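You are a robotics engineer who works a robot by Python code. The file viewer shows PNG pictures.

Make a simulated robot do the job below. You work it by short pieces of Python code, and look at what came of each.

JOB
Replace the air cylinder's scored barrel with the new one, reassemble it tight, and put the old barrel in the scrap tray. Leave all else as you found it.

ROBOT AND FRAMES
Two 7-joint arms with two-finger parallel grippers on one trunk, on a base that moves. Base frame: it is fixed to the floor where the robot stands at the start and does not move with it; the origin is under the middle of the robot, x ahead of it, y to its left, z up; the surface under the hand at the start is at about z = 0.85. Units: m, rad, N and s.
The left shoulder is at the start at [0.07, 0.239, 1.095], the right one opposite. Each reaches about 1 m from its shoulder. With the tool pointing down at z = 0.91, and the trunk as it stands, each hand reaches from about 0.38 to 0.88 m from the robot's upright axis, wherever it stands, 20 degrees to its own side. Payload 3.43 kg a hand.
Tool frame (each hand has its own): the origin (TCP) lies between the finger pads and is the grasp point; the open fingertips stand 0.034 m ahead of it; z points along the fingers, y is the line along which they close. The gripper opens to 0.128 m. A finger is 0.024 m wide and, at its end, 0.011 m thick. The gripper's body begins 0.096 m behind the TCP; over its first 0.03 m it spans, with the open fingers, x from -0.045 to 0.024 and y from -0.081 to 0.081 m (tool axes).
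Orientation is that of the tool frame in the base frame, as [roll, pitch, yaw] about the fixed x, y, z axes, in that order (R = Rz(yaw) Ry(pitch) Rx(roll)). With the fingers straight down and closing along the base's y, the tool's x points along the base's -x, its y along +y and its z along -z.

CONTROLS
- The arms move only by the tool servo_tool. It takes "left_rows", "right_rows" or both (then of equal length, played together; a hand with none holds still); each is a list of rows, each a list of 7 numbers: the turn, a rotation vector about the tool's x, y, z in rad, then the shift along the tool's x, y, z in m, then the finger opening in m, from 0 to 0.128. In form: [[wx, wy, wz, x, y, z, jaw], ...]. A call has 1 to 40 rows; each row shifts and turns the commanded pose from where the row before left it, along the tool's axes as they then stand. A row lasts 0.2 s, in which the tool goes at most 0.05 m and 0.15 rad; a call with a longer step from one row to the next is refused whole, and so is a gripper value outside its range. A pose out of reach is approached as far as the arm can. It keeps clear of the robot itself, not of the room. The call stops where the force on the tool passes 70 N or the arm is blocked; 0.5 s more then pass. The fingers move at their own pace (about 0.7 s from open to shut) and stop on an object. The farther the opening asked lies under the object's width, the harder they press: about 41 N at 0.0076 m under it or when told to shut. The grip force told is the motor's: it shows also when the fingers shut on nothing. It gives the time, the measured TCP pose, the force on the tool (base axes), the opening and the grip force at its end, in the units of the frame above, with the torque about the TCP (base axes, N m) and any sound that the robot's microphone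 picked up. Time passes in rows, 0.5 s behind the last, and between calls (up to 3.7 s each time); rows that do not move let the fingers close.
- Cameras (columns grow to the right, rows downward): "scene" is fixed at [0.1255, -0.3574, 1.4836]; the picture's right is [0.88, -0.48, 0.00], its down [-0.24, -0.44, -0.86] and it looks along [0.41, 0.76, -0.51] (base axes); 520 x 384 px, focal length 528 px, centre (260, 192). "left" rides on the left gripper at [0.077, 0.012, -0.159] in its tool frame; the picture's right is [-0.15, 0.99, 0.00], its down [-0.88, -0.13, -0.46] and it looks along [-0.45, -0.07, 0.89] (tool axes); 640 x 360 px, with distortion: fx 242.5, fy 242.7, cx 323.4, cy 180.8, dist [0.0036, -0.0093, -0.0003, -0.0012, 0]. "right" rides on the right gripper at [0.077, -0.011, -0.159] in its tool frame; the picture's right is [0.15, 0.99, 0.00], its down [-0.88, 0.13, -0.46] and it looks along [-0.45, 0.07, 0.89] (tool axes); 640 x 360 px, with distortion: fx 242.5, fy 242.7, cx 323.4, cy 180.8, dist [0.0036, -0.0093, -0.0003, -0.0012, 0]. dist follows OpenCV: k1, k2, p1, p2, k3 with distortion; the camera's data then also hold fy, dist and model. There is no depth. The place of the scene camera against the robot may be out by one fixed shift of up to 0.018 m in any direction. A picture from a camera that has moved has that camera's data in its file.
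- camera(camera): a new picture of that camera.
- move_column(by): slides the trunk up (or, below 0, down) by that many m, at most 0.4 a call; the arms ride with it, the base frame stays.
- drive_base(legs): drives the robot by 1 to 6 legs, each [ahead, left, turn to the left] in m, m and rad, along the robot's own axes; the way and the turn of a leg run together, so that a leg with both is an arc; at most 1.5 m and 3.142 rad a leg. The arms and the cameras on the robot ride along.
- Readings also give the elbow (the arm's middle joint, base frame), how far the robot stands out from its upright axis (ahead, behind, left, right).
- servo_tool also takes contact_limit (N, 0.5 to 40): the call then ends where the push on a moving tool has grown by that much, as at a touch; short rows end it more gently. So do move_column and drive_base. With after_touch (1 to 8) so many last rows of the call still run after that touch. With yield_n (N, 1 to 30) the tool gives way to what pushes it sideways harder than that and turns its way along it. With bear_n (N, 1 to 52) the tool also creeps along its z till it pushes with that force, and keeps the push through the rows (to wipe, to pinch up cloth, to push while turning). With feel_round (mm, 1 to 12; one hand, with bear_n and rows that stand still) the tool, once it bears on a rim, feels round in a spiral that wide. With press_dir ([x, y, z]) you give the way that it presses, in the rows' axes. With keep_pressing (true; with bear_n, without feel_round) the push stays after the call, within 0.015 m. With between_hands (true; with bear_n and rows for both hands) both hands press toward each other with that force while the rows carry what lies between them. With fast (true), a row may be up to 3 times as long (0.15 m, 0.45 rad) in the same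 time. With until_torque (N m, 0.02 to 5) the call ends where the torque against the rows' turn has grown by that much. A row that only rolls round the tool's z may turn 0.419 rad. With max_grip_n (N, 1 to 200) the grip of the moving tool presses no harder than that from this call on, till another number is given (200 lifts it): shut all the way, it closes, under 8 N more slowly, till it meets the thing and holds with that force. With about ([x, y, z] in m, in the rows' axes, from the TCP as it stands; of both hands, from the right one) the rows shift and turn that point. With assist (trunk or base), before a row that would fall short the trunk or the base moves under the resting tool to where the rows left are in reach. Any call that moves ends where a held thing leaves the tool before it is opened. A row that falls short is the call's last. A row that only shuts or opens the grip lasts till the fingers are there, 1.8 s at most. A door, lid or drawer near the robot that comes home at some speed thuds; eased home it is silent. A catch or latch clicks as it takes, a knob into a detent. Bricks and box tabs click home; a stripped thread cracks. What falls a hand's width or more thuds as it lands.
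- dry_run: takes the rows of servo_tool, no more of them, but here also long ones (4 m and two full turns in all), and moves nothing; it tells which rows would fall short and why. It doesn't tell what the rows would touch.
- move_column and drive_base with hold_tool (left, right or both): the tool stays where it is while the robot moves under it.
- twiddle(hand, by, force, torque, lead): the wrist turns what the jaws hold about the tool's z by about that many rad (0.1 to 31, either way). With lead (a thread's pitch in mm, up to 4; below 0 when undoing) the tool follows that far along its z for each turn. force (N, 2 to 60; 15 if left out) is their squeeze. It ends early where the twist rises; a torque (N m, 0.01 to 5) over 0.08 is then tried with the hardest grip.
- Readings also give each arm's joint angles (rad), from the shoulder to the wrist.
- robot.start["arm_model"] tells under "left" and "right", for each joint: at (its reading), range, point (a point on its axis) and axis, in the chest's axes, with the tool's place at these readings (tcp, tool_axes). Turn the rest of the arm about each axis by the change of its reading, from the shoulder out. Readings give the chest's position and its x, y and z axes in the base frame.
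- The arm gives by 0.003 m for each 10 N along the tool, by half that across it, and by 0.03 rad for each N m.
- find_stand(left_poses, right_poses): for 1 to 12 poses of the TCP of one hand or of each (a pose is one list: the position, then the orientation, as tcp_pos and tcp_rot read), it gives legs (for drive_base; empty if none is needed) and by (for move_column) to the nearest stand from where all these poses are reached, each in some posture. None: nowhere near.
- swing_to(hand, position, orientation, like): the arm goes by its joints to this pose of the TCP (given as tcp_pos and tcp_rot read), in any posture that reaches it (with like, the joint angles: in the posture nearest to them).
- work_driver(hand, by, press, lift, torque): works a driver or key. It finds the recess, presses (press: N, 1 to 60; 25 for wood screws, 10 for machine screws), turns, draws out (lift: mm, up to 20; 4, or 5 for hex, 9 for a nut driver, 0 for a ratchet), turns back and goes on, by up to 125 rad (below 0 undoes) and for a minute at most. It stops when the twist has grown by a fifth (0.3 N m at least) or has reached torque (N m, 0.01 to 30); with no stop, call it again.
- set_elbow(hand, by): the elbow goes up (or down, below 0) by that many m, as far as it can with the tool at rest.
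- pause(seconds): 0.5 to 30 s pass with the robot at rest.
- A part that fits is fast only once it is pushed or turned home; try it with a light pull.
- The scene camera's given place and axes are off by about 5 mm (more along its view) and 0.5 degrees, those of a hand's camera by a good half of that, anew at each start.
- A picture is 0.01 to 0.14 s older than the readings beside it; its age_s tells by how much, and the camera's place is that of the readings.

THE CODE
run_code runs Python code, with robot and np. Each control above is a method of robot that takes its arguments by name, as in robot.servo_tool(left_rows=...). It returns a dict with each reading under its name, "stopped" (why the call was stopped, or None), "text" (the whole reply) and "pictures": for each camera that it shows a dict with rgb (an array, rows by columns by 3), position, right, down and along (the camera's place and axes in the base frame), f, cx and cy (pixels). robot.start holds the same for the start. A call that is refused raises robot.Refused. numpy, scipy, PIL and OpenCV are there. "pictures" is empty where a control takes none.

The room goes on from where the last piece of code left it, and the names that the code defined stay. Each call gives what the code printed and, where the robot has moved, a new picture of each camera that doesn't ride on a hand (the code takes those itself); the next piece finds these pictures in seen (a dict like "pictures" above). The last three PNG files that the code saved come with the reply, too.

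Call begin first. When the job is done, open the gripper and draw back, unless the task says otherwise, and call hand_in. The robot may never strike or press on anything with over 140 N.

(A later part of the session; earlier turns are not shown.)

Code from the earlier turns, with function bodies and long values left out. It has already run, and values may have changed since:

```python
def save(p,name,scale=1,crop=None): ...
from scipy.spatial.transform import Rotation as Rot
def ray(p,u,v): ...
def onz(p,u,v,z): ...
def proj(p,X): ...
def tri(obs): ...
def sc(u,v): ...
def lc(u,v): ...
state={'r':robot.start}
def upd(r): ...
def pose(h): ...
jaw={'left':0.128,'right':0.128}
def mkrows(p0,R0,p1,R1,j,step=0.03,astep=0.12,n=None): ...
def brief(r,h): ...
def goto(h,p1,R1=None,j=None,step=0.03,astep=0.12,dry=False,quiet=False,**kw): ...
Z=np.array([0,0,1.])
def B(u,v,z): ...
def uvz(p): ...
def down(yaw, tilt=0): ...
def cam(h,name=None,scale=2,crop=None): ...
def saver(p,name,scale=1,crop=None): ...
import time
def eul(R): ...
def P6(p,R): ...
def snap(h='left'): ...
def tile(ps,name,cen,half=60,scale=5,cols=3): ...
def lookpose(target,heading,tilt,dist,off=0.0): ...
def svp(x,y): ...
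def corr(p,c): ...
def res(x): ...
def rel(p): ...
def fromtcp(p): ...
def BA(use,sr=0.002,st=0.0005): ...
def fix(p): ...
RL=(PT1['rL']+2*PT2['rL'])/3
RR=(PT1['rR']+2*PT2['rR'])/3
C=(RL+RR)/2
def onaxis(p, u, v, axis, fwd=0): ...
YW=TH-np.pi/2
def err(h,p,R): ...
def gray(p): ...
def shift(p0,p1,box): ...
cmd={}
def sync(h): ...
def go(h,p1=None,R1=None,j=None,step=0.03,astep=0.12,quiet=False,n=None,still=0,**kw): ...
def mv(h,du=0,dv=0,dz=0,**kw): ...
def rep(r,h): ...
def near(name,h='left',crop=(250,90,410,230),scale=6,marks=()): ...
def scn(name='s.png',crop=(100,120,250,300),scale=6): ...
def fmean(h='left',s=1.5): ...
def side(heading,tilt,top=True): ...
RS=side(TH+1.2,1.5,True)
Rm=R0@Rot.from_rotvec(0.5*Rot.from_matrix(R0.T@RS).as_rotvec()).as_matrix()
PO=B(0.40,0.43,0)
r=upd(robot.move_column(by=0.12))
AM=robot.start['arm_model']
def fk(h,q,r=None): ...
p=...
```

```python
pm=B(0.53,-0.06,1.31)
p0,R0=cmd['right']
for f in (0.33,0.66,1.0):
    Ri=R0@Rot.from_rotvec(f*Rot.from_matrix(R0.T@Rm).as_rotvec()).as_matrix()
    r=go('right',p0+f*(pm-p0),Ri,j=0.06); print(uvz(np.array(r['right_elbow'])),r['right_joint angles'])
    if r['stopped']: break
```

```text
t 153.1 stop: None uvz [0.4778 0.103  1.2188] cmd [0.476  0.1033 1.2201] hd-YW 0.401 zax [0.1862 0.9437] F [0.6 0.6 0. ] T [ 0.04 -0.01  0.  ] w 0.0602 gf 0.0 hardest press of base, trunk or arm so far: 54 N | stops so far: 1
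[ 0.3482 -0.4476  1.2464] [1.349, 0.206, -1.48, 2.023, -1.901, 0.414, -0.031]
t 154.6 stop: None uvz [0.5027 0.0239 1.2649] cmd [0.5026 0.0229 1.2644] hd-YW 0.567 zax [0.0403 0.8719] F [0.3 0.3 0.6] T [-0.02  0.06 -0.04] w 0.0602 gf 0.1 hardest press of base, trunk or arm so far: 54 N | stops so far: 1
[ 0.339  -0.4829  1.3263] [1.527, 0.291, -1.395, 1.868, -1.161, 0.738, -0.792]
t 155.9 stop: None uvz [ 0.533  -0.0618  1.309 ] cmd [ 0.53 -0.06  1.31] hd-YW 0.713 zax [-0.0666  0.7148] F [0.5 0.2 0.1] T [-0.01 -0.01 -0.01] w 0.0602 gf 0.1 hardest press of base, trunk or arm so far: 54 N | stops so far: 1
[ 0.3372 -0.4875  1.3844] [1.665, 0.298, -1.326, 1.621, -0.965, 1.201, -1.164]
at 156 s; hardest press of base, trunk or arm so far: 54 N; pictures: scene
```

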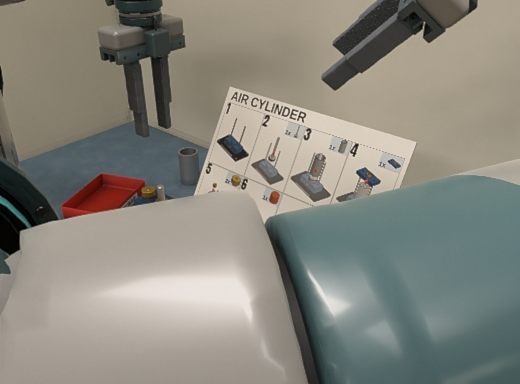

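```python
def rep(r,h):
    p,R=pose(h); hd=np.arctan2(-R[1,0],-R[0,0])
    ex=[l for l in r['text'].split('\n') if not l.startswith(('left_','right_','time_s','trunk travel','robot x','stands out','chest','stopped in','stops so far')) and 'joints allow' not in l and l!='hardest press of base, trunk or arm so far: 54 N']
    st=r['stopped']
    if st and 'changed by as much' in st: st='touch '+st[:18]
    print('t',r.get('time_s'),'stop:',st,'uvz',uvz(p),'cmd',uvz(cmd[h][0]),'hd-YW %.3f'%((hd-YW+np.pi)%(2*np.pi)-np.pi),'zax',uvz(R[:,2])[:2],'F',uvz(np.array(r[h+'_contact_force'])).round(1),'T',uvz(np.array(r[h+'_wrist_torque'])).round(2),'w',r[h+'_grip_width'],'gf',r[h+'_grip_force'],'elbow z %.2f'%r[h+'_elbow'][2],' | '.join(ex))
r=go('left',C+[0,0,1.21],down(YW))
r=upd(robot.move_column(by=-0.12)); sync('left'); sync('right'); rep(r,'left'); rep(r,'right')
RL0=RL*[1,1,0]; RR0=RR*[1,1,0]
r=go('left',RL0+[0,0,1.07],down(YW),j=0.04)
r=go('left',RL0+[0,0,1.04],down(YW),step=0.015)
p=near('a.png',marks=[C+[0,0,1.015],RL,RR]); scn()
def intool(p,u,v,z):
    # where the point seen at pixel (u,v), at height z, lies against the tool's axis: (tool x, tool y, tool z)
    q=fix(p); X=onz(q,u,v,z); return p['R'].T@(X-p['tcp'])
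def cpx(x,y,crop=(250,90),scale=6): return crop[0]+x/scale-0.5,crop[1]+y/scale-0.5
```

```text
t 156.8 stop: None uvz [0.4878 0.2815 1.21  ] cmd [0.4883 0.2841 1.21  ] hd-YW 0.000 zax [ 0.0006 -0.007 ] F [0.1 0.6 0.3] T [0.02 0.02 0.  ] w 0.0352 gf 0.0 elbow z 1.34 
t 158.9 stop: None uvz [0.487  0.2826 1.0908] cmd [0.487  0.2826 1.0908] hd-YW 0.000 zax [ 0.0006 -0.007 ] F [ 0.4  0.2 -0.3] T [0.   0.   0.01] w 0.0352 gf 0.0 elbow z 1.22 
t 158.9 stop: None uvz [ 0.5315 -0.0609  1.1895] cmd [ 0.5315 -0.0609  1.1895] hd-YW 0.711 zax [-0.0651  0.7149] F [-0.4 -0.5 -0.1] T [-0.   -0.04  0.05] w 0.0602 gf 0.0 elbow z 1.26 
t 159.9 stop: None uvz [0.4887 0.3239 1.0707] cmd [0.4883 0.3214 1.07  ] hd-YW 0.003 zax [0.0006 0.005 ] F [-0.1  0.3 -0.2] T [ 0.01  0.03 -0.01] w 0.04 gf 0.0 elbow z 1.24 
t 160.9 stop: None uvz [0.4878 0.3221 1.0404] cmd [0.4883 0.3214 1.04  ] hd-YW 0.003 zax [-0.0006  0.005 ] F [-0.3  0.2  0.1] T [-0.01  0.    0.02] w 0.04 gf 0.1 elbow z 1.24
at 161 s; hardest press of base, trunk or arm so far: 54 N; pictures: scene, a.png, s.png
```

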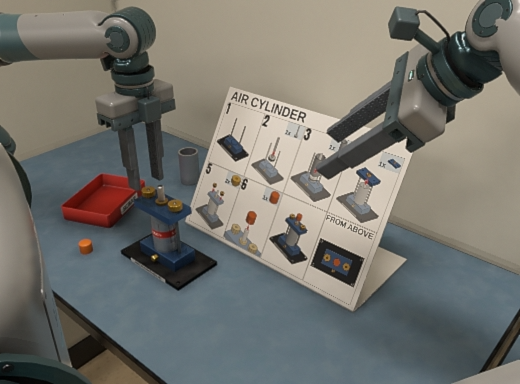

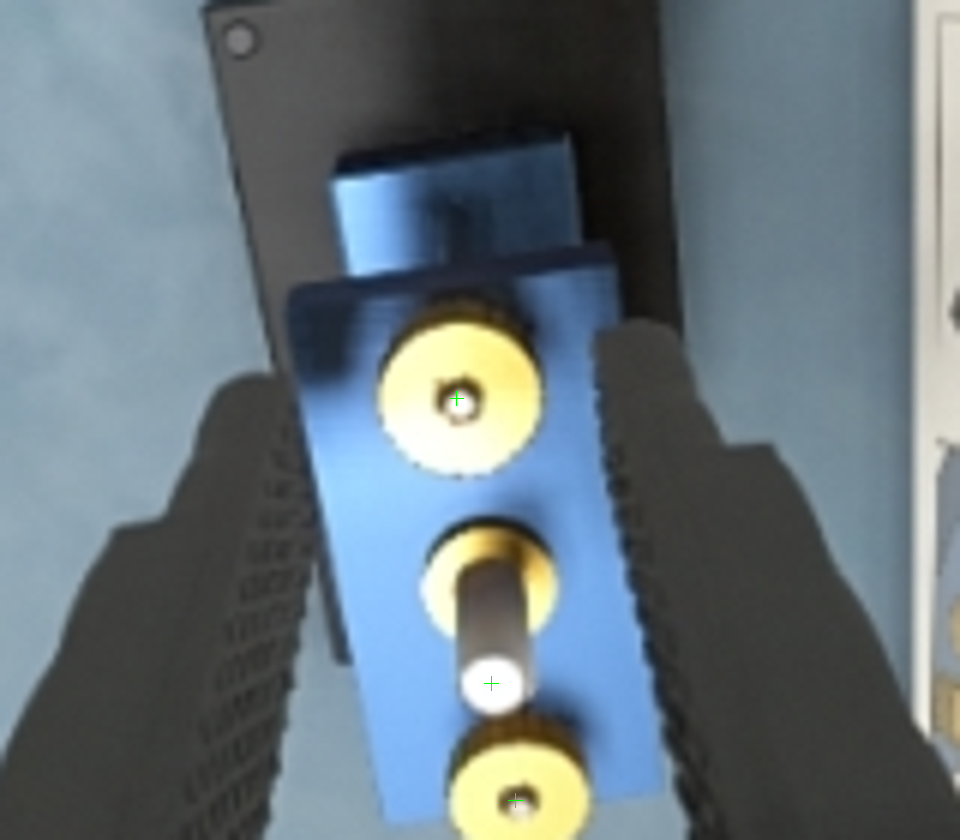

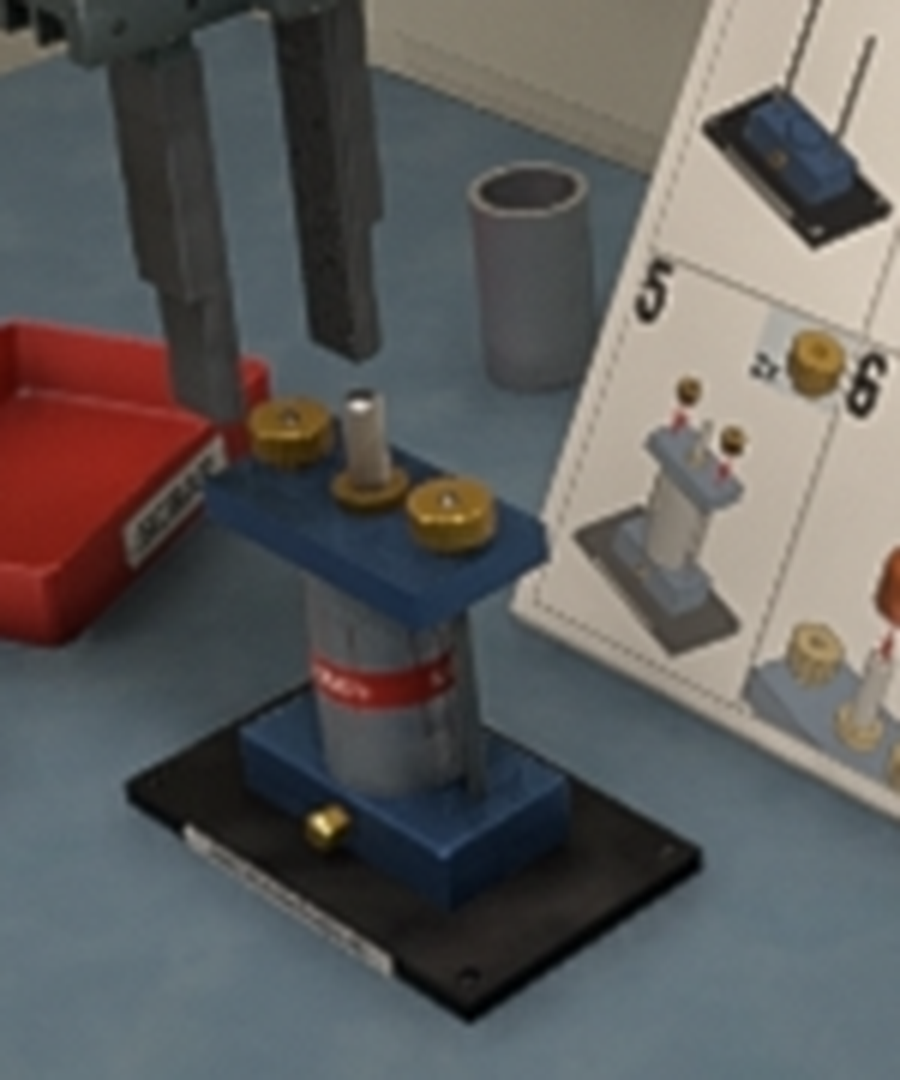

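```python
print(intool(p,*cpx(460,402),0.9938))
r=go('left',RL0+[0,0,1.018],down(YW),j=0.036,step=0.005,contact_limit=4)
r=go('left',R1=down(YW-0.78),contact_limit=4)
p=near('a.png',marks=[C+[0,0,1.015],RL,RR])
r=go('left',j=0.0,still=2,max_grip_n=200); print(fmean())
for i in range(6):
    r=go('left',R1=down(YW-0.78+0.03*(i+1)),still=2)
p=near('b.png',marks=[C+[0,0,1.015],RL,RR])
```

```text
[-0.0015  0.0009  0.0466]
t 162.4 stop: None uvz [0.4893 0.3234 1.0189] cmd [0.4883 0.3214 1.018 ] hd-YW 0.003 zax [-0.0016  0.004 ] F [ 0.9 -0.7  0.1] T [0.01 0.01 0.  ] w 0.0361 gf 0.0 elbow z 1.24 
t 164.4 stop: None uvz [0.4899 0.323  1.0163] cmd [0.4883 0.3214 1.018 ] hd-YW -0.781 zax [-0.0019  0.0089] F [-0.2 -0.2  1.3] T [0.   0.   0.02] w 0.0361 gf 0.2 elbow z 1.24 
t 165.3 stop: None uvz [0.4899 0.3227 1.016 ] cmd [0.4883 0.3214 1.018 ] hd-YW -0.781 zax [-0.0019  0.0075] F [0.9 0.3 0.1] T [ 0.03 -0.01 -0.02] w 0.0234 gf 40.9 elbow z 1.24 
(array([1.3439, 2.1666, 0.6   ]), array([ 0.0551, -0.0526,  0.06  ]))
t 167.6 stop: None uvz [0.4897 0.3225 1.016 ] cmd [0.4883 0.3214 1.018 ] hd-YW -0.752 zax [0.     0.0082] F [ 2.9 -0.  -0.2] T [-0.02 -0.06 -0.05] w 0.0234 gf 41.3 elbow z 1.25 
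t 168.2 stop: None uvz [0.4897 0.3226 1.016 ] cmd [0.4883 0.3214 1.018 ] hd-YW -0.728 zax [-0.0014  0.0039] F [ 0.8 -2.7  0.5] T [-0.1  -0.03 -0.08] w 0.0233 gf 41.4 elbow z 1.25 
t 168.9 stop: None uvz [0.4886 0.3221 1.0176] cmd [0.4883 0.3214 1.018 ] hd-YW -0.698 zax [0.0051 0.0101] F [ 1.9 -2.1  0.1] T [-0.02 -0.03 -0.19] w 0.0233 gf 41.2 elbow z 1.25 
t 169.6 stop: None uvz [0.4883 0.3219 1.0176] cmd [0.4883 0.3214 1.018 ] hd-YW -0.668 zax [0.0051 0.0074] F [ 2.4 -0.7 -0.1] T [-0.02 -0.07 -0.24] w 0.0233 gf 41.4 elbow z 1.25 
t 170.3 stop: None uvz [0.4885 0.322  1.0176] cmd [0.4883 0.3214 1.018 ] hd-YW -0.642 zax [0.0069 0.0049] F [ 0.4 -1.1 -0.7] T [-0.05 -0.05 -0.35] w 0.023 gf 41.4 elbow z 1.25 
t 171.0 stop: None uvz [0.4886 0.3222 1.0177] cmd [0.4883 0.3214 1.018 ] hd-YW -0.610 zax [0.0047 0.004 ] F [ 1.1 -1.7  0.2] T [-0.02 -0.02 -0.39] w 0.023 gf 41.0 elbow z 1.25
at 171 s; hardest press of base, trunk or arm so far: 54 N; pictures: scene, a.png, b.png
```

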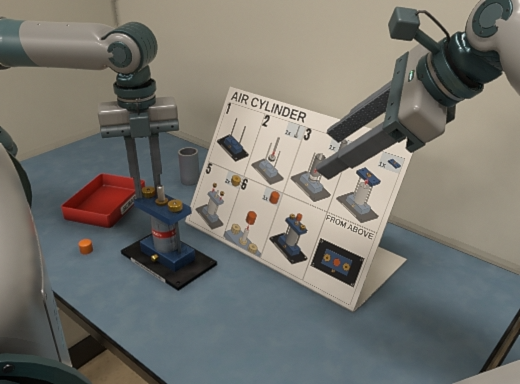

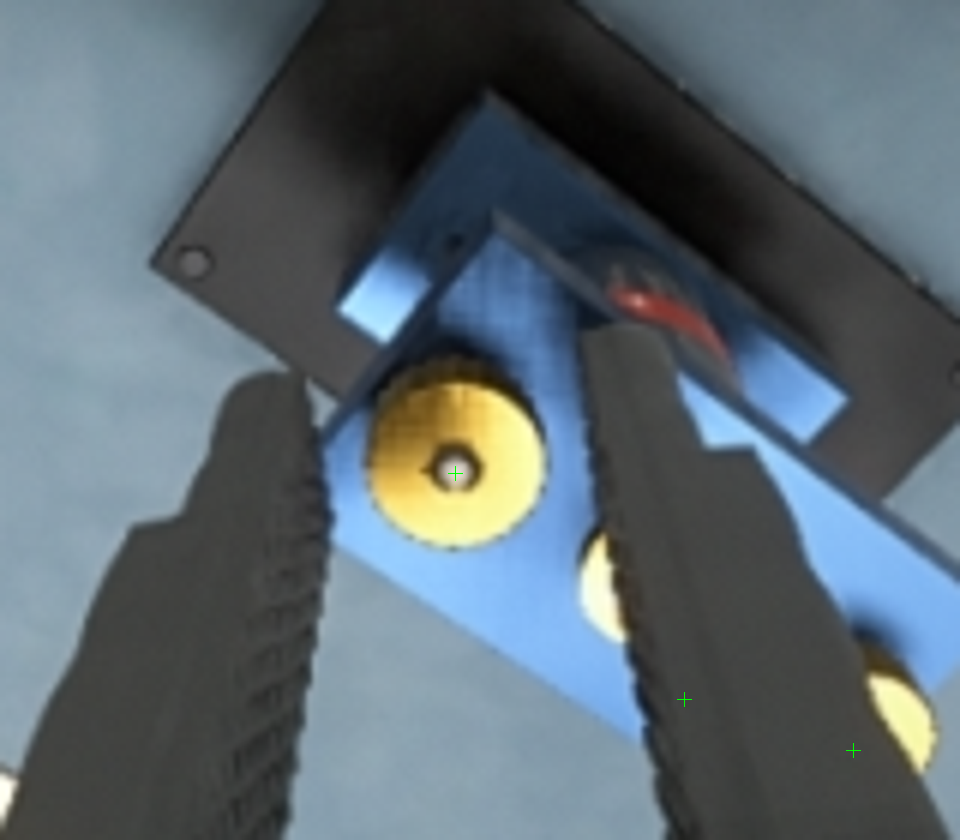

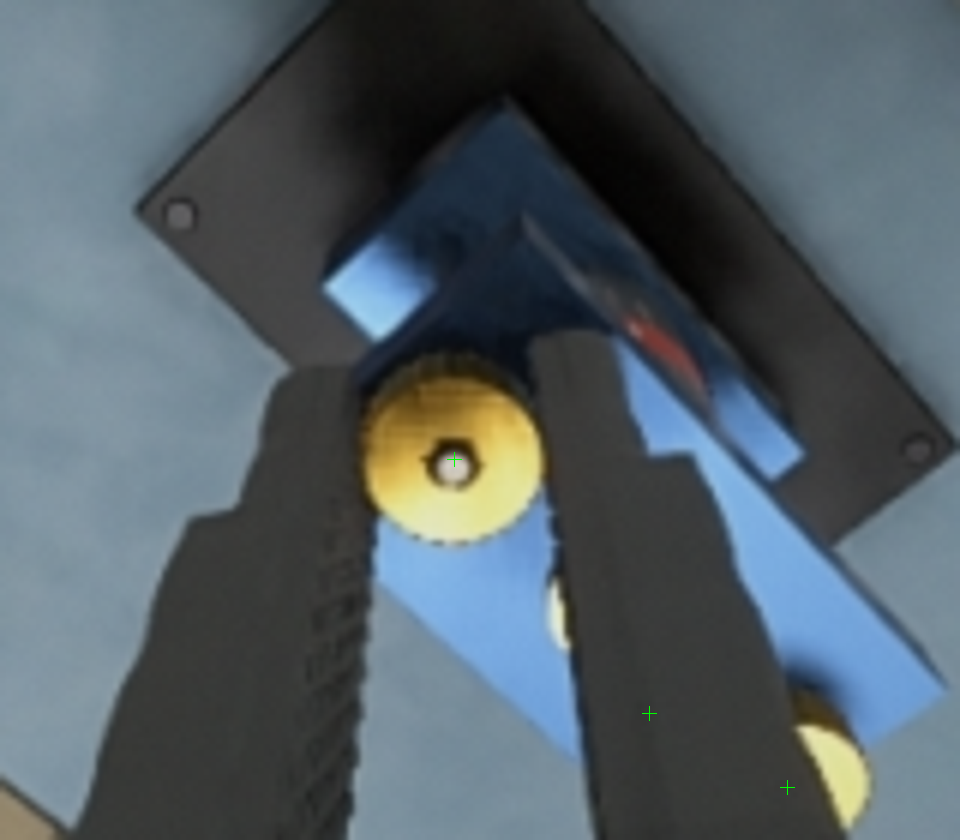

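```python
a=-0.60
for d in [0.03]*6+[0.06]*4+[0.24]*4:
    a+=d
    r=go('left',R1=down(YW+a),still=2)
    if r['stopped'] or abs(r['left_wrist_torque'][2])>1.2: break
print(a)
p=near('b.png',marks=[C+[0,0,1.015],RL,RR])
```

```text
t 171.7 stop: None uvz [0.4886 0.3223 1.0177] cmd [0.4883 0.3214 1.018 ] hd-YW -0.587 zax [0.0022 0.0022] F [-1.9 -0.3  0.4] T [-0.02 -0.02 -0.35] w 0.023 gf 41.2 elbow z 1.25 
t 172.4 stop: None uvz [0.4886 0.3223 1.0176] cmd [0.4883 0.3214 1.018 ] hd-YW -0.555 zax [0.0024 0.0009] F [-2.8  1.5  0.5] T [-0.04 -0.06 -0.37] w 0.023 gf 40.8 elbow z 1.25 
t 173.1 stop: None uvz [0.4886 0.3224 1.0177] cmd [0.4883 0.3214 1.018 ] hd-YW -0.519 zax [ 0.0005 -0.0003] F [-2.8 -0.4 -3.1] T [ 0.01 -0.04 -0.36] w 0.023 gf 41.3 elbow z 1.25 
t 173.8 stop: None uvz [0.4885 0.3223 1.0177] cmd [0.4883 0.3214 1.018 ] hd-YW -0.488 zax [0.0033 0.0028] F [-1.5 -0.9  0.4] T [ 0.03  0.05 -0.36] w 0.023 gf 40.7 elbow z 1.25 
t 174.5 stop: None uvz [0.4885 0.3223 1.0177] cmd [0.4883 0.3214 1.018 ] hd-YW -0.462 zax [0.0013 0.0038] F [0.3 2.1 0.1] T [ 0.05 -0.01 -0.32] w 0.023 gf 41.1 elbow z 1.24 
t 175.2 stop: None uvz [0.4885 0.3222 1.0177] cmd [0.4883 0.3214 1.018 ] hd-YW -0.428 zax [0.001  0.0061] F [-0.4  2.  -0.5] T [ 0.01  0.04 -0.31] w 0.023 gf 41.3 elbow z 1.24 
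t 175.9 stop: None uvz [0.4885 0.3222 1.0177] cmd [0.4883 0.3214 1.018 ] hd-YW -0.367 zax [0.0009 0.0039] F [-2.5  0.9 -0.5] T [-0.   -0.01 -0.23] w 0.023 gf 40.7 elbow z 1.24 
t 176.6 stop: None uvz [0.4885 0.3222 1.0177] cmd [0.4883 0.3214 1.018 ] hd-YW -0.304 zax [-0.0016  0.0068] F [-1.1  2.3  0.2] T [-0.01 -0.02 -0.23] w 0.023 gf 41.2 elbow z 1.24 
t 177.3 stop: None uvz [0.4884 0.3223 1.0177] cmd [0.4883 0.3214 1.018 ] hd-YW -0.248 zax [-0.0013  0.0055] F [-1.4 -1.1 -0.5] T [ 0.06 -0.03 -0.17] w 0.023 gf 41.2 elbow z 1.25 
t 178.0 stop: None uvz [0.4883 0.3223 1.0177] cmd [0.4883 0.3214 1.018 ] hd-YW -0.184 zax [-0.0005  0.0062] F [-0.2  1.1  0.7] T [ 0.03 -0.04 -0.11] w 0.023 gf 40.9 elbow z 1.25 
t 178.9 stop: None uvz [0.4896 0.3216 1.017 ] cmd [0.4883 0.3214 1.018 ] hd-YW 0.064 zax [-0.004   0.0058] F [-0.9 -1.4  0.5] T [ 0.04 -0.05 -0.05] w 0.023 gf 40.9 elbow z 1.25 
t 180.0 stop: None uvz [0.4894 0.3215 1.0171] cmd [0.4883 0.3214 1.018 ] hd-YW 0.297 zax [-0.0027  0.0075] F [-2.7  0.2 -0.6] T [-0.09  0.15 -0.07] w 0.023 gf 41.3 elbow z 1.25 
t 181.2 stop: None uvz [0.4892 0.3214 1.0171] cmd [0.4883 0.3214 1.018 ] hd-YW 0.540 zax [-0.0034  0.0026] F [-5.1 -1.8 -0.2] T [-0.04 -0.01 -0.02] w 0.023 gf 40.7 elbow z 1.24 
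t 182.0 stop: None uvz [0.4876 0.3217 1.0176] cmd [0.4883 0.3214 1.018 ] hd-YW 0.784 zax [-0.0038  0.0075] F [-1.9 -0.9 -2.8] T [-0.14  0.12  0.  ] w 0.023 gf 40.9 elbow z 1.24 
0.7800000000000001
at 182 s; hardest press of base, trunk or arm so far: 54 N; pictures: scene, b.png
```

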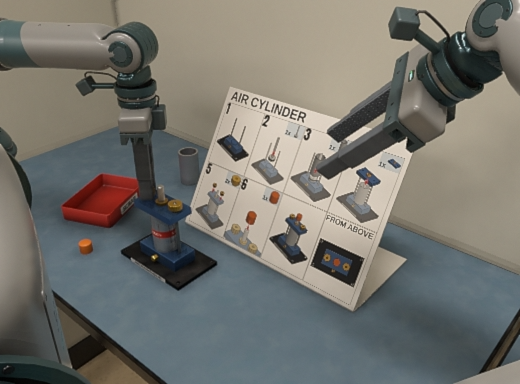

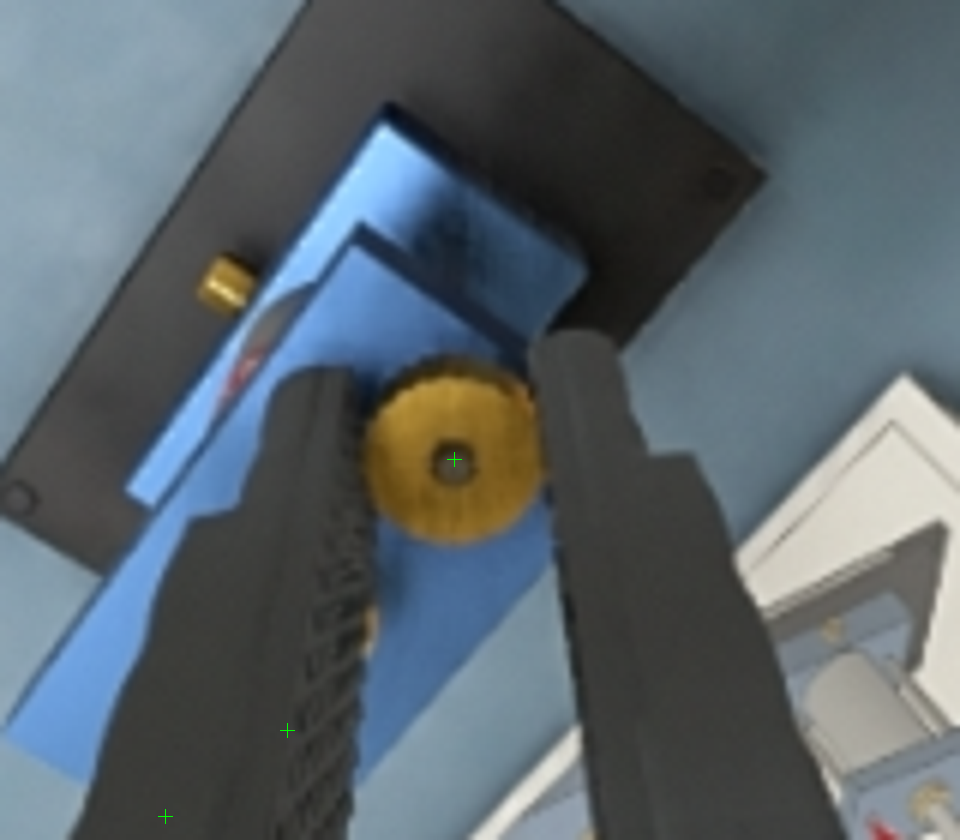

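```python
r=go('left',j=0.036,still=1)
r=go('left',R1=down(YW),quiet=True)
r=mv('left',dz=0.045,quiet=True)
r=go('left',RR0+[0,0,1.063],quiet=True)
r=go('left',RR0+[0,0,1.035],step=0.015)
p=near('a.png',marks=[C+[0,0,1.015],RL,RR])
r=go('left',RR0+[0,0,1.018],step=0.005,contact_limit=4)
r=go('left',R1=down(YW-0.78),contact_limit=4)
r=go('left',j=0.0,still=2)
a=-0.78
for d in [0.05]*10+[0.265]*4:
    a+=d
    r=go('left',R1=down(YW+a),still=2)
    if r['stopped'] or abs(r['left_wrist_torque'][2])>1.2: break
print(a)
p=near('b.png',marks=[C+[0,0,1.015],RL,RR])
```

```text
t 182.9 stop: None uvz [0.4884 0.3226 1.0189] cmd [0.4883 0.3214 1.018 ] hd-YW 0.783 zax [0.0019 0.0117] F [ 0.6 -0.7  0.7] T [-0.04 -0.01 -0.01] w 0.0361 gf 0.0 elbow z 1.24 
t 187.8 stop: None uvz [0.4878 0.2476 1.0353] cmd [0.4882 0.2467 1.035 ] hd-YW 0.005 zax [-0.0016  0.009 ] F [-0.4 -1.1  0.2] T [0. 0. 0.] w 0.0361 gf 0.0 elbow z 1.19 
t 189.1 stop: None uvz [0.4882 0.2486 1.0174] cmd [0.4882 0.2467 1.018 ] hd-YW 0.003 zax [-0.0016  0.009 ] F [ 0.4 -0.   0. ] T [-0.05 -0.01  0.  ] w 0.0361 gf 0.0 elbow z 1.18 
t 191.0 stop: None uvz [0.4892 0.2474 1.0173] cmd [0.4882 0.2467 1.018 ] hd-YW -0.775 zax [-0.0061  0.006 ] F [-0.4  0.  -0.4] T [-0.    0.02  0.  ] w 0.0361 gf 0.0 elbow z 1.18 
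t 191.9 stop: None uvz [0.4891 0.2472 1.0177] cmd [0.4882 0.2467 1.018 ] hd-YW -0.773 zax [-0.002   0.0103] F [-1.  -1.3 -0.1] T [-0.07  0.06  0.03] w 0.0232 gf 40.5 elbow z 1.18 
t 192.6 stop: None uvz [0.4895 0.2475 1.0177] cmd [0.4882 0.2467 1.018 ] hd-YW -0.733 zax [-0.0017  0.011 ] F [-1.6  0.2  0.4] T [-0.02  0.02 -0.12] w 0.0232 gf 41.1 elbow z 1.18 
t 193.3 stop: None uvz [0.4884 0.2474 1.0178] cmd [0.4882 0.2467 1.018 ] hd-YW -0.689 zax [-0.0013  0.0088] F [-1.1  2.2  0.4] T [ 0.05  0.01 -0.21] w 0.0233 gf 41.1 elbow z 1.18 
t 194.1 stop: None uvz [0.4881 0.2472 1.0178] cmd [0.4882 0.2467 1.018 ] hd-YW -0.637 zax [0.0009 0.0056] F [1.3 2.6 0.4] T [ 0.09 -0.02 -0.31] w 0.0233 gf 40.8 elbow z 1.18 
t 194.8 stop: None uvz [0.4881 0.2472 1.0178] cmd [0.4882 0.2467 1.018 ] hd-YW -0.585 zax [-0.0011  0.0067] F [ 1.   2.4 -0.1] T [ 0.07 -0.02 -0.29] w 0.0233 gf 40.9 elbow z 1.18 
t 195.5 stop: None uvz [0.4881 0.2472 1.0178] cmd [0.4882 0.2467 1.018 ] hd-YW -0.542 zax [0.0005 0.0079] F [0.7 3.9 0.3] T [ 0.04 -0.01 -0.3 ] w 0.0233 gf 41.6 elbow z 1.18 
t 196.2 stop: None uvz [0.488  0.2474 1.0178] cmd [0.4882 0.2467 1.018 ] hd-YW -0.489 zax [-0.0014  0.003 ] F [-1.8  1.6  0.9] T [ 0.09  0.07 -0.24] w 0.0233 gf 41.2 elbow z 1.18 
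t 196.9 stop: None uvz [0.488  0.2473 1.0178] cmd [0.4882 0.2467 1.018 ] hd-YW -0.434 zax [-0.0016  0.0074] F [ 0.4 -1.4  0.2] T [-0.08  0.12 -0.22] w 0.0233 gf 41.1 elbow z 1.18 
t 197.6 stop: None uvz [0.488  0.2473 1.0178] cmd [0.4882 0.2467 1.018 ] hd-YW -0.389 zax [-0.0025  0.0086] F [-1.9 -0.6  0.4] T [ 0.02  0.   -0.16] w 0.0233 gf 40.9 elbow z 1.18 
t 198.3 stop: None uvz [0.488  0.2473 1.0178] cmd [0.4882 0.2467 1.018 ] hd-YW -0.331 zax [-0.003   0.0053] F [-2.5  0.8  0.4] T [ 0.   -0.02 -0.1 ] w 0.0233 gf 41.0 elbow z 1.18 
t 199.3 stop: None uvz [0.488  0.2473 1.0178] cmd [0.4882 0.2467 1.018 ] hd-YW -0.283 zax [-0.0021  0.0058] F [-2.5  0.8  1.2] T [ 0.11  0.2  -0.12] w 0.0233 gf 40.8 elbow z 1.18 
t 200.3 stop: None uvz [0.4879 0.2473 1.0179] cmd [0.4882 0.2467 1.018 ] hd-YW -0.018 zax [-0.0035  0.0061] F [-2.1  0.5  0. ] T [ 0.02 -0.07 -0.05] w 0.0233 gf 40.8 elbow z 1.18 
t 201.4 stop: None uvz [0.4878 0.2472 1.0179] cmd [0.4882 0.2467 1.018 ] hd-YW 0.248 zax [-0.0045  0.0071] F [-1.8  0.8 -0.1] T [-0.13  0.16 -0.02] w 0.0233 gf 40.6 elbow z 1.18 
t 202.5 stop: None uvz [0.4887 0.2463 1.0184] cmd [0.4882 0.2467 1.018 ] hd-YW 0.517 zax [-0.0007  0.0065] F [-2.1  1.3  0.5] T [-0.13  0.18 -0.06] w 0.0233 gf 40.9 elbow z 1.18 
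t 203.6 stop: None uvz [0.4886 0.2463 1.0184] cmd [0.4882 0.2467 1.018 ] hd-YW 0.777 zax [0.0005 0.0047] F [-1.7  0.1 -0.7] T [-0.02  0.18 -0.03] w 0.0233 gf 40.9 elbow z 1.18 
0.7800000000000001
at 204 s; hardest press of base, trunk or arm so far: 54 N; pictures: scene, a.png, b.png
```

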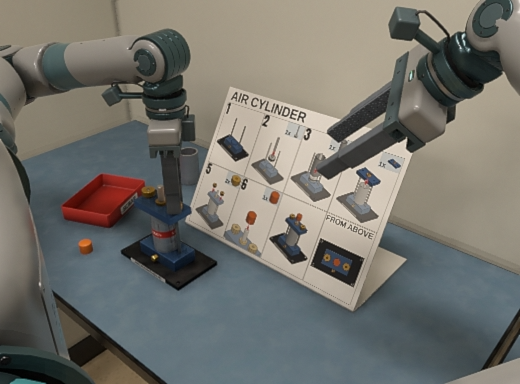

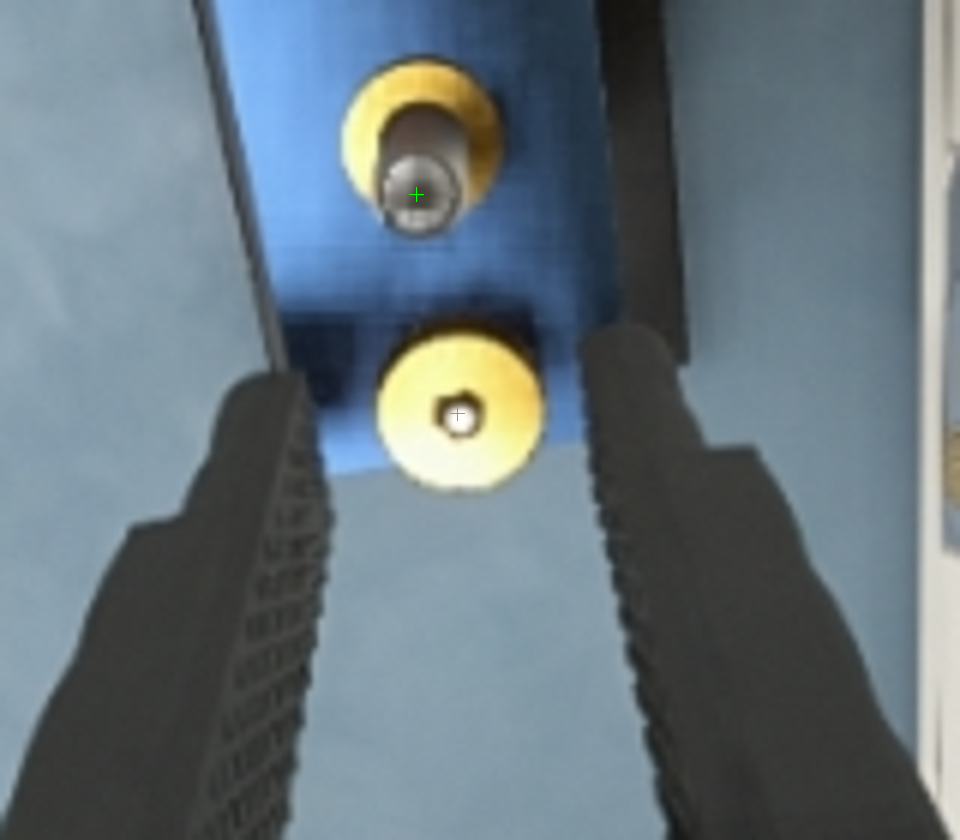

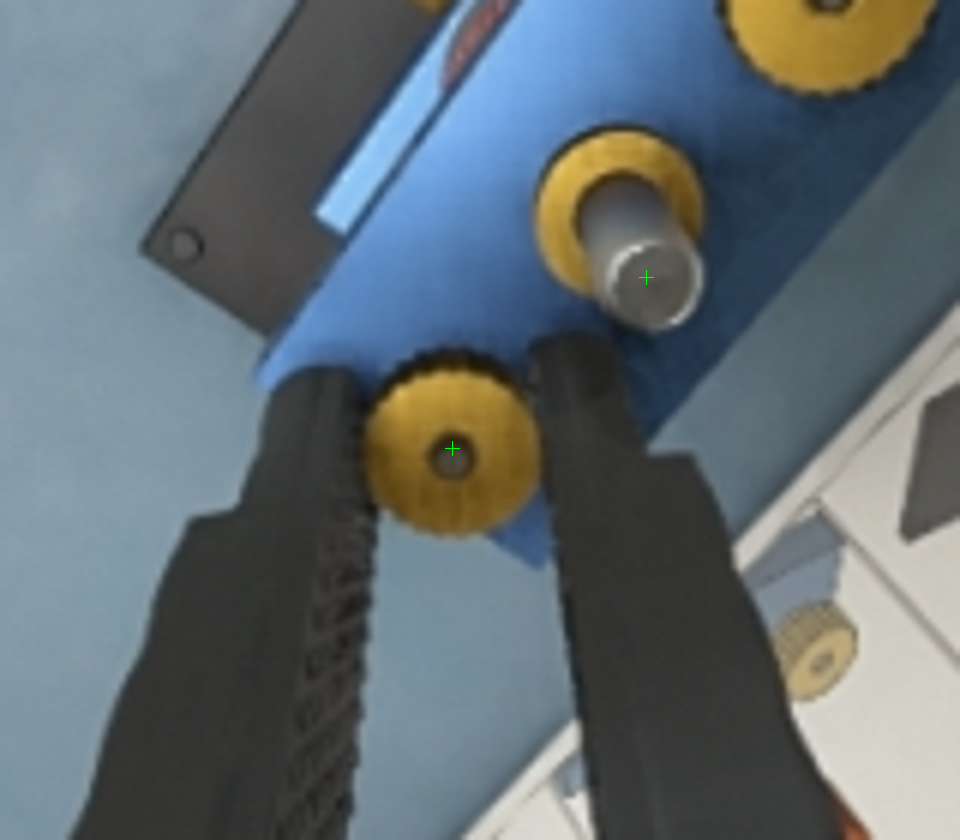

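```python
HALF=0.78; OPEN=0.034
def play(h,rows,**kw):
    rows=[[float(x) for x in w] for w in rows]
    r=upd(getattr(robot,'servo_tool')(**{h+'_rows':rows},**kw)); jaw[h]=rows[-1][6]
    if r['stopped'] or 'out of reach' in r['text'] or 'bear_n' in kw or 'yield_n' in kw: sync(h)
    else:
        p,R=cmd[h]
        for w in rows: p=p+R@np.array(w[3:6]); R=R@Rot.from_rotvec(w[:3]).as_matrix()
        cmd[h]=(p,R)
    return r
def row(j,wz=0,z=0,x=0,y=0): return [0,0,wz,x,y,z,j]
PULL=0.002
def undo_stroke(lead=0.00025):
    rows=[row(0,z=PULL-lead),row(0),row(0),row(OPEN)]+[row(OPEN,wz=2*HALF/5)]*5+[row(OPEN)]*2+[row(0),row(0),row(0,z=-PULL)]+[row(0,wz=-2*HALF/6)]*6+[row(0)]*4
    return play('left',rows)
r=play('left',[row(0,z=-PULL)]+[row(0)]*4); rep(r,'left')
nstroke=1; t0=time.time()
for i in range(6):
    r=undo_stroke(); nstroke+=1; rep(r,'left')
    if r['stopped'] or r['left_contact_force'][2]>-1.5: break
print(nstroke,time.time()-t0)
p=near('b.png',marks=[C+[0,0,1.015],RL,RR]); scn();
```

```text
t 204.7 stop: None uvz [0.4887 0.2463 1.0184] cmd [0.4882 0.2467 1.02  ] hd-YW 0.782 zax [-0.0031  0.004 ] F [-2.3  0.5 -5.7] T [-0.05  0.02 -0.03] w 0.0233 gf 40.6 elbow z 1.18 
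t 210.2 stop: None uvz [0.4885 0.2464 1.0182] cmd [0.4882 0.2467 1.0203] hd-YW 0.780 zax [-0.0031  0.0054] F [-3.2  0.6 -5.3] T [-0.02  0.19  0.02] w 0.0233 gf 40.4 elbow z 1.18 
t 215.7 stop: None uvz [0.4884 0.2465 1.0188] cmd [0.4882 0.2467 1.0205] hd-YW 0.783 zax [-0.0024  0.0089] F [-1.8  3.5 -4.3] T [ 0.18  0.03 -0.03] w 0.0233 gf 40.8 elbow z 1.18 
t 221.2 stop: None uvz [0.4885 0.2464 1.0187] cmd [0.4882 0.2467 1.0208] hd-YW 0.785 zax [-0.0024  0.0061] F [-3.1  0.6 -9.1] T [0.03 0.18 0.01] w 0.0233 gf 41.0 elbow z 1.19 
t 226.7 stop: None uvz [0.4876 0.2487 1.019 ] cmd [0.4882 0.2467 1.021 ] hd-YW 0.782 zax [-0.0038  0.0103] F [-2.4  3.8 -5.9] T [ 0.19  0.03 -0.01] w 0.0233 gf 41.4 elbow z 1.18 
t 232.2 stop: None uvz [0.4877 0.2485 1.0192] cmd [0.4882 0.2467 1.0213] hd-YW 0.787 zax [-0.0053  0.0089] F [-2.2  4.7 -4.5] T [0.07 0.02 0.  ] w 0.0233 gf 40.9 elbow z 1.18 
t 237.7 stop: None uvz [0.4879 0.2484 1.0193] cmd [0.4882 0.2467 1.0215] hd-YW 0.780 zax [-0.0002  0.0082] F [ 1.6 -0.1 -6.1] T [-0.12  0.02 -0.04] w 0.0233 gf 40.6 elbow z 1.19 
7 42.97246551513672
at 238 s; hardest press of base, trunk or arm so far: 54 N; pictures: scene, b.png, s.png
```

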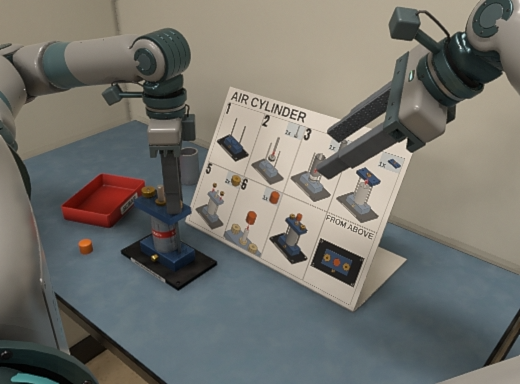

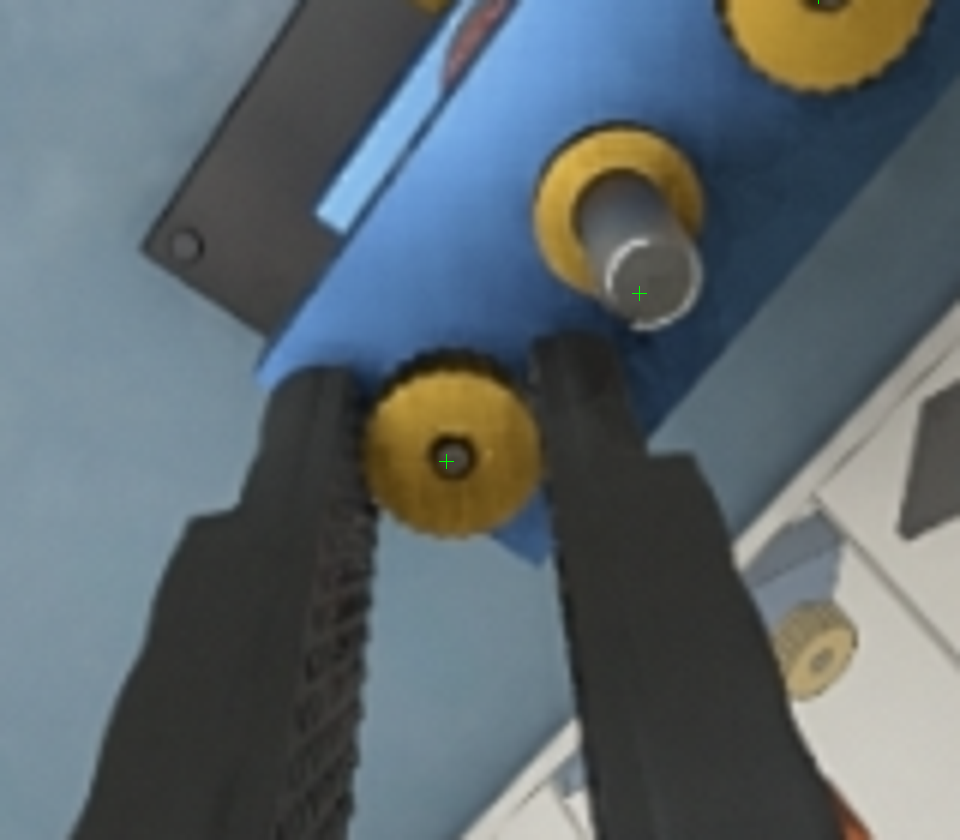

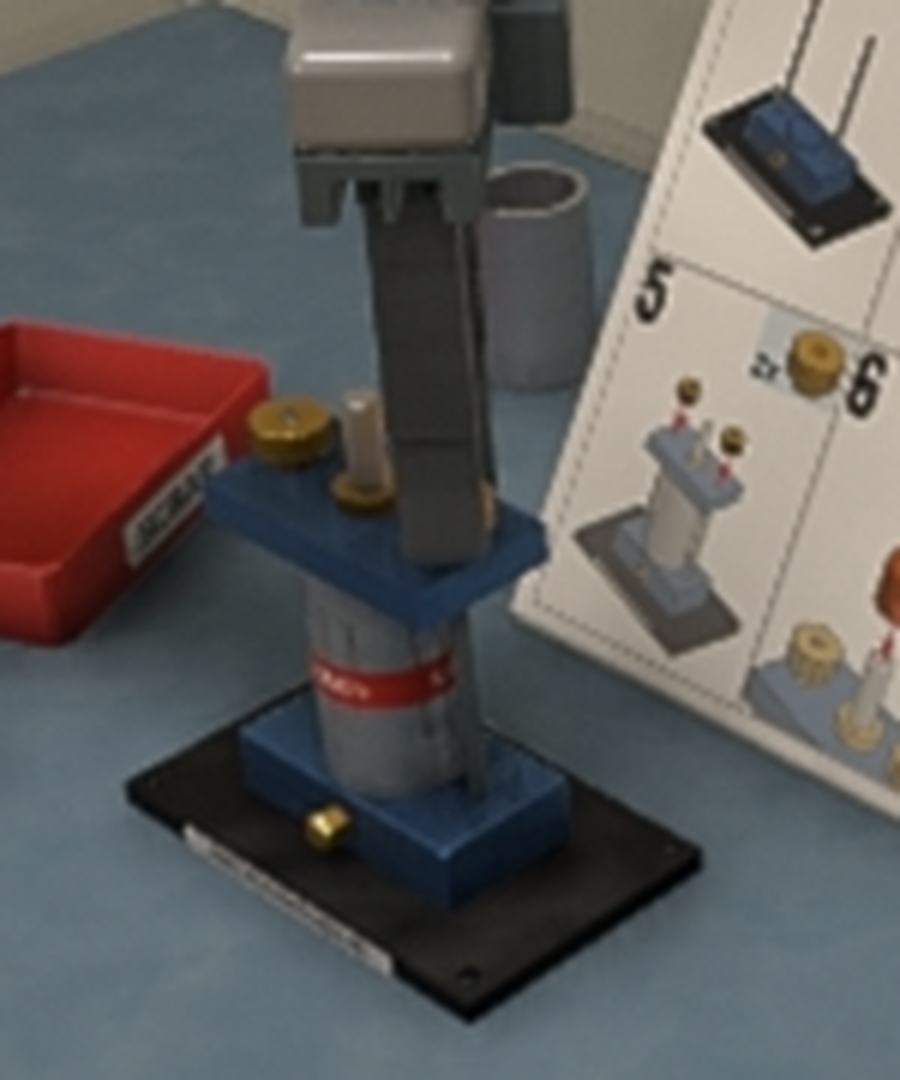

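```python
def undo_batch(n):
    global nstroke
    for i in range(n):
        r=undo_stroke(); nstroke+=1
        F=uvz(np.array(r['left_contact_force']))
        print(nstroke,'z',r['left_tcp_pos'][2],'cmd %.4f'%cmd['left'][0][2],'F',F.round(1),'Tz',r['left_wrist_torque'][2],'w',r['left_grip_width'],[l for l in r['text'].split('\n') if 'heard' in l or 'leant' in l])
        if r['stopped'] or F[2]>-1.8: rep(r,'left'); break
    return r
r=undo_batch(14)
p=near('b.png',marks=[C+[0,0,1.015],RL,RR]);
```

```text
8 z 1.0205 cmd 1.0218 F [-1.5  2.9 -1.3] Tz -0.03 w 0.0233 []
t 243.3 stop: None uvz [0.488  0.2487 1.0205] cmd [0.4882 0.2467 1.0218] hd-YW 0.781 zax [-0.0031  0.0082] F [-1.5  2.9 -1.3] T [ 0.02  0.19 -0.03] w 0.0233 gf 41.2 elbow z 1.18
at 243 s; hardest press of base, trunk or arm so far: 54 N; pictures: scene, b.png
```

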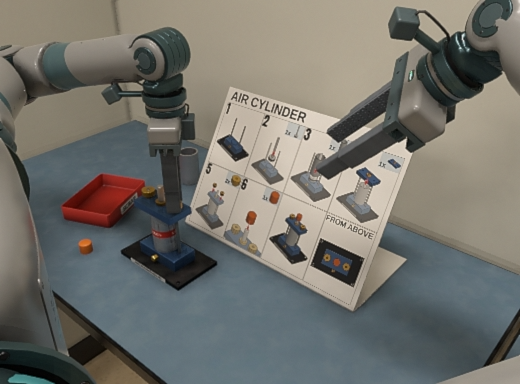

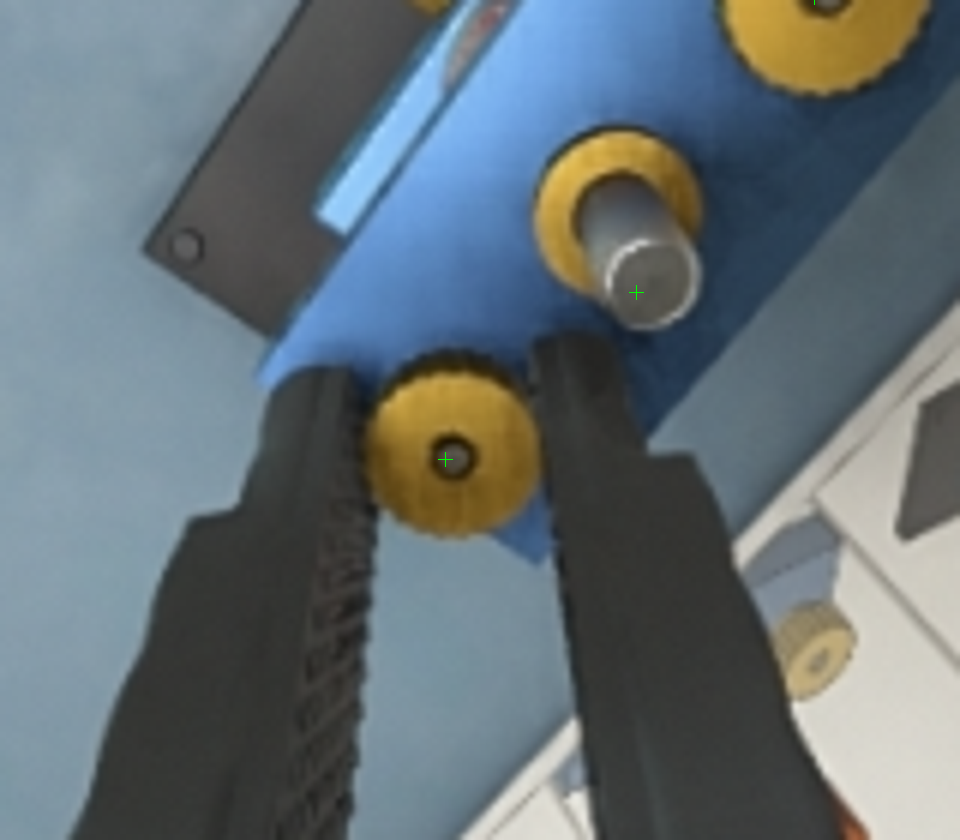

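```python
def is_free():
    r=play('left',[row(0,z=-0.001)]*2+[row(0)]*4); fz=r['left_contact_force'][2]
    print('   test lift Fz',fz,'z',r['left_tcp_pos'][2])
    if fz<-2.5:
        play('left',[row(0,z=0.002)]); return False
    return True
def undo_batch(n):
    global nstroke
    for i in range(n):
        r=undo_stroke(); nstroke+=1
        F=uvz(np.array(r['left_contact_force']))
        print(nstroke,'z',r['left_tcp_pos'][2],'cmd %.4f'%cmd['left'][0][2],'F',F.round(1),'Tz',r['left_wrist_torque'][2],'w',r['left_grip_width'],[l for l in r['text'].split('\n') if 'heard' in l or 'leant' in l])
        if r['stopped']: rep(r,'left'); return 'stopped'
        if F[2]>-2.5 and is_free(): return 'free'
    return 'more'
if not is_free(): print(undo_batch(14))
p=near('b.png',marks=[C+[0,0,1.015],RL,RR]);
```

```text
test lift Fz -6.8 z 1.0205
9 z 1.0187 cmd 1.0220 F [-3.3  0.8 -6.5] Tz 0.01 w 0.0233 []
10 z 1.0192 cmd 1.0223 F [-1.9  0.4 -5.8] Tz -0.01 w 0.0232 []
11 z 1.0205 cmd 1.0225 F [-2.8  1.5 -5.8] Tz 0.04 w 0.0232 []
12 z 1.0213 cmd 1.0228 F [-2.8  0.4 -5.9] Tz -0.02 w 0.0232 []
13 z 1.0204 cmd 1.0230 F [-3.4  0.9 -5.1] Tz -0.03 w 0.0232 []
14 z 1.0201 cmd 1.0233 F [-2.6 -4.1 -4.7] Tz 0.01 w 0.0232 []
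15 z 1.0205 cmd 1.0235 F [-2.3  0.1 -2.4] Tz 0.01 w 0.0232 []
   test lift Fz -10.9 z 1.0205
16 z 1.0198 cmd 1.0238 F [-3.3  0.3 -5. ] Tz -0.02 w 0.0232 []
17 z 1.0221 cmd 1.0240 F [-2.  -0.6 -0.4] Tz -0.01 w 0.0232 []
   test lift Fz 0.4 z 1.0242
free
at 298 s; hardest press of base, trunk or arm so far: 54 N; pictures: scene, b.png
```

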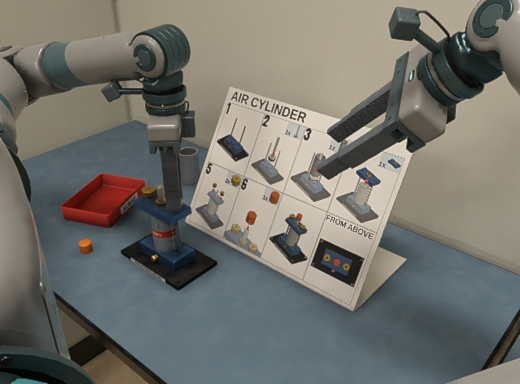

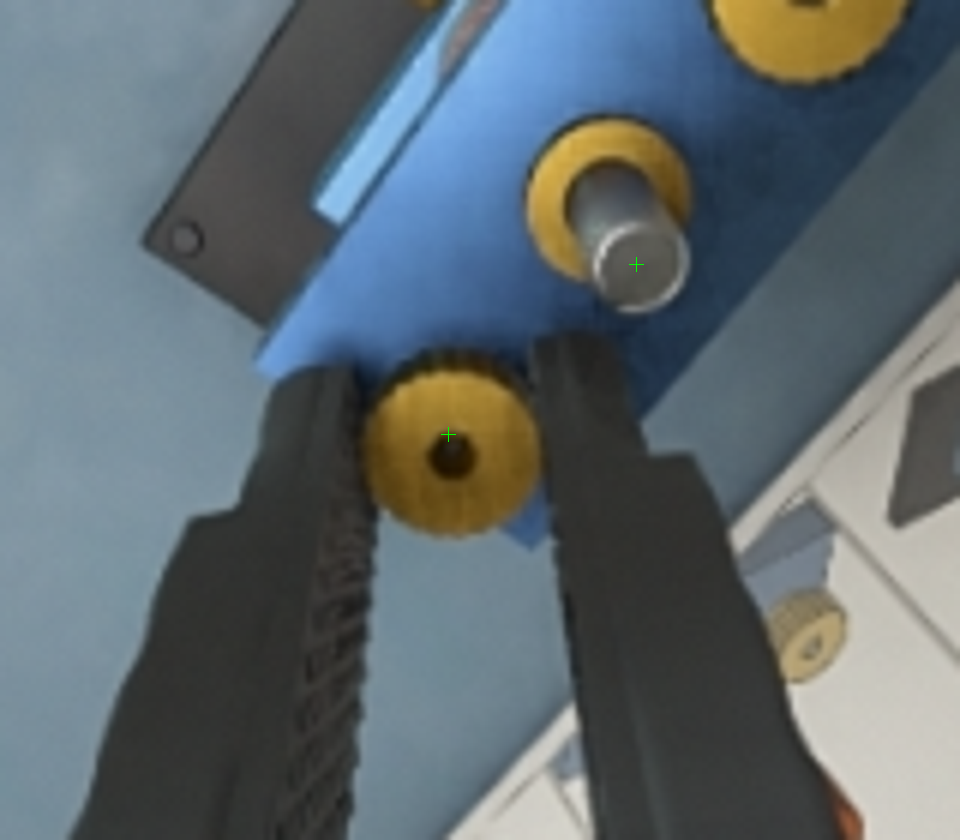

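```python
r=mv('left',dz=0.02,step=0.002,contact_limit=5)
if not r['stopped']:
    r=mv('left',dz=0.02,step=0.01)
    r=go('left',R1=down(YW))
p=near('b.png',marks=[C+[0,0,1.015],RL,RR]); scn();
```

```text
t 300.8 stop: None uvz [0.4887 0.2466 1.0444] cmd [0.4882 0.2467 1.046 ] hd-YW 0.776 zax [-0.0016  0.0082] F [-0.2  0.4 -0.1] T [0.02 0.02 0.02] w 0.0232 gf 40.9 elbow z 1.18 
t 301.8 stop: None uvz [0.4887 0.249  1.0638] cmd [0.4882 0.2467 1.066 ] hd-YW 0.776 zax [-0.0016  0.0082] F [ 0.7 -0.7 -0.3] T [ 0.02 -0.01  0.01] w 0.0232 gf 41.4 elbow z 1.18 
t 303.7 stop: None uvz [0.4892 0.2469 1.0647] cmd [0.4882 0.2467 1.066 ] hd-YW 0.006 zax [-0.0007  0.01  ] F [ 0.3  0.2 -0.8] T [-0.02  0.03  0.  ] w 0.0232 gf 41.7 elbow z 1.19
at 304 s; hardest press of base, trunk or arm so far: 54 N; pictures: scene, b.png, s.png
```

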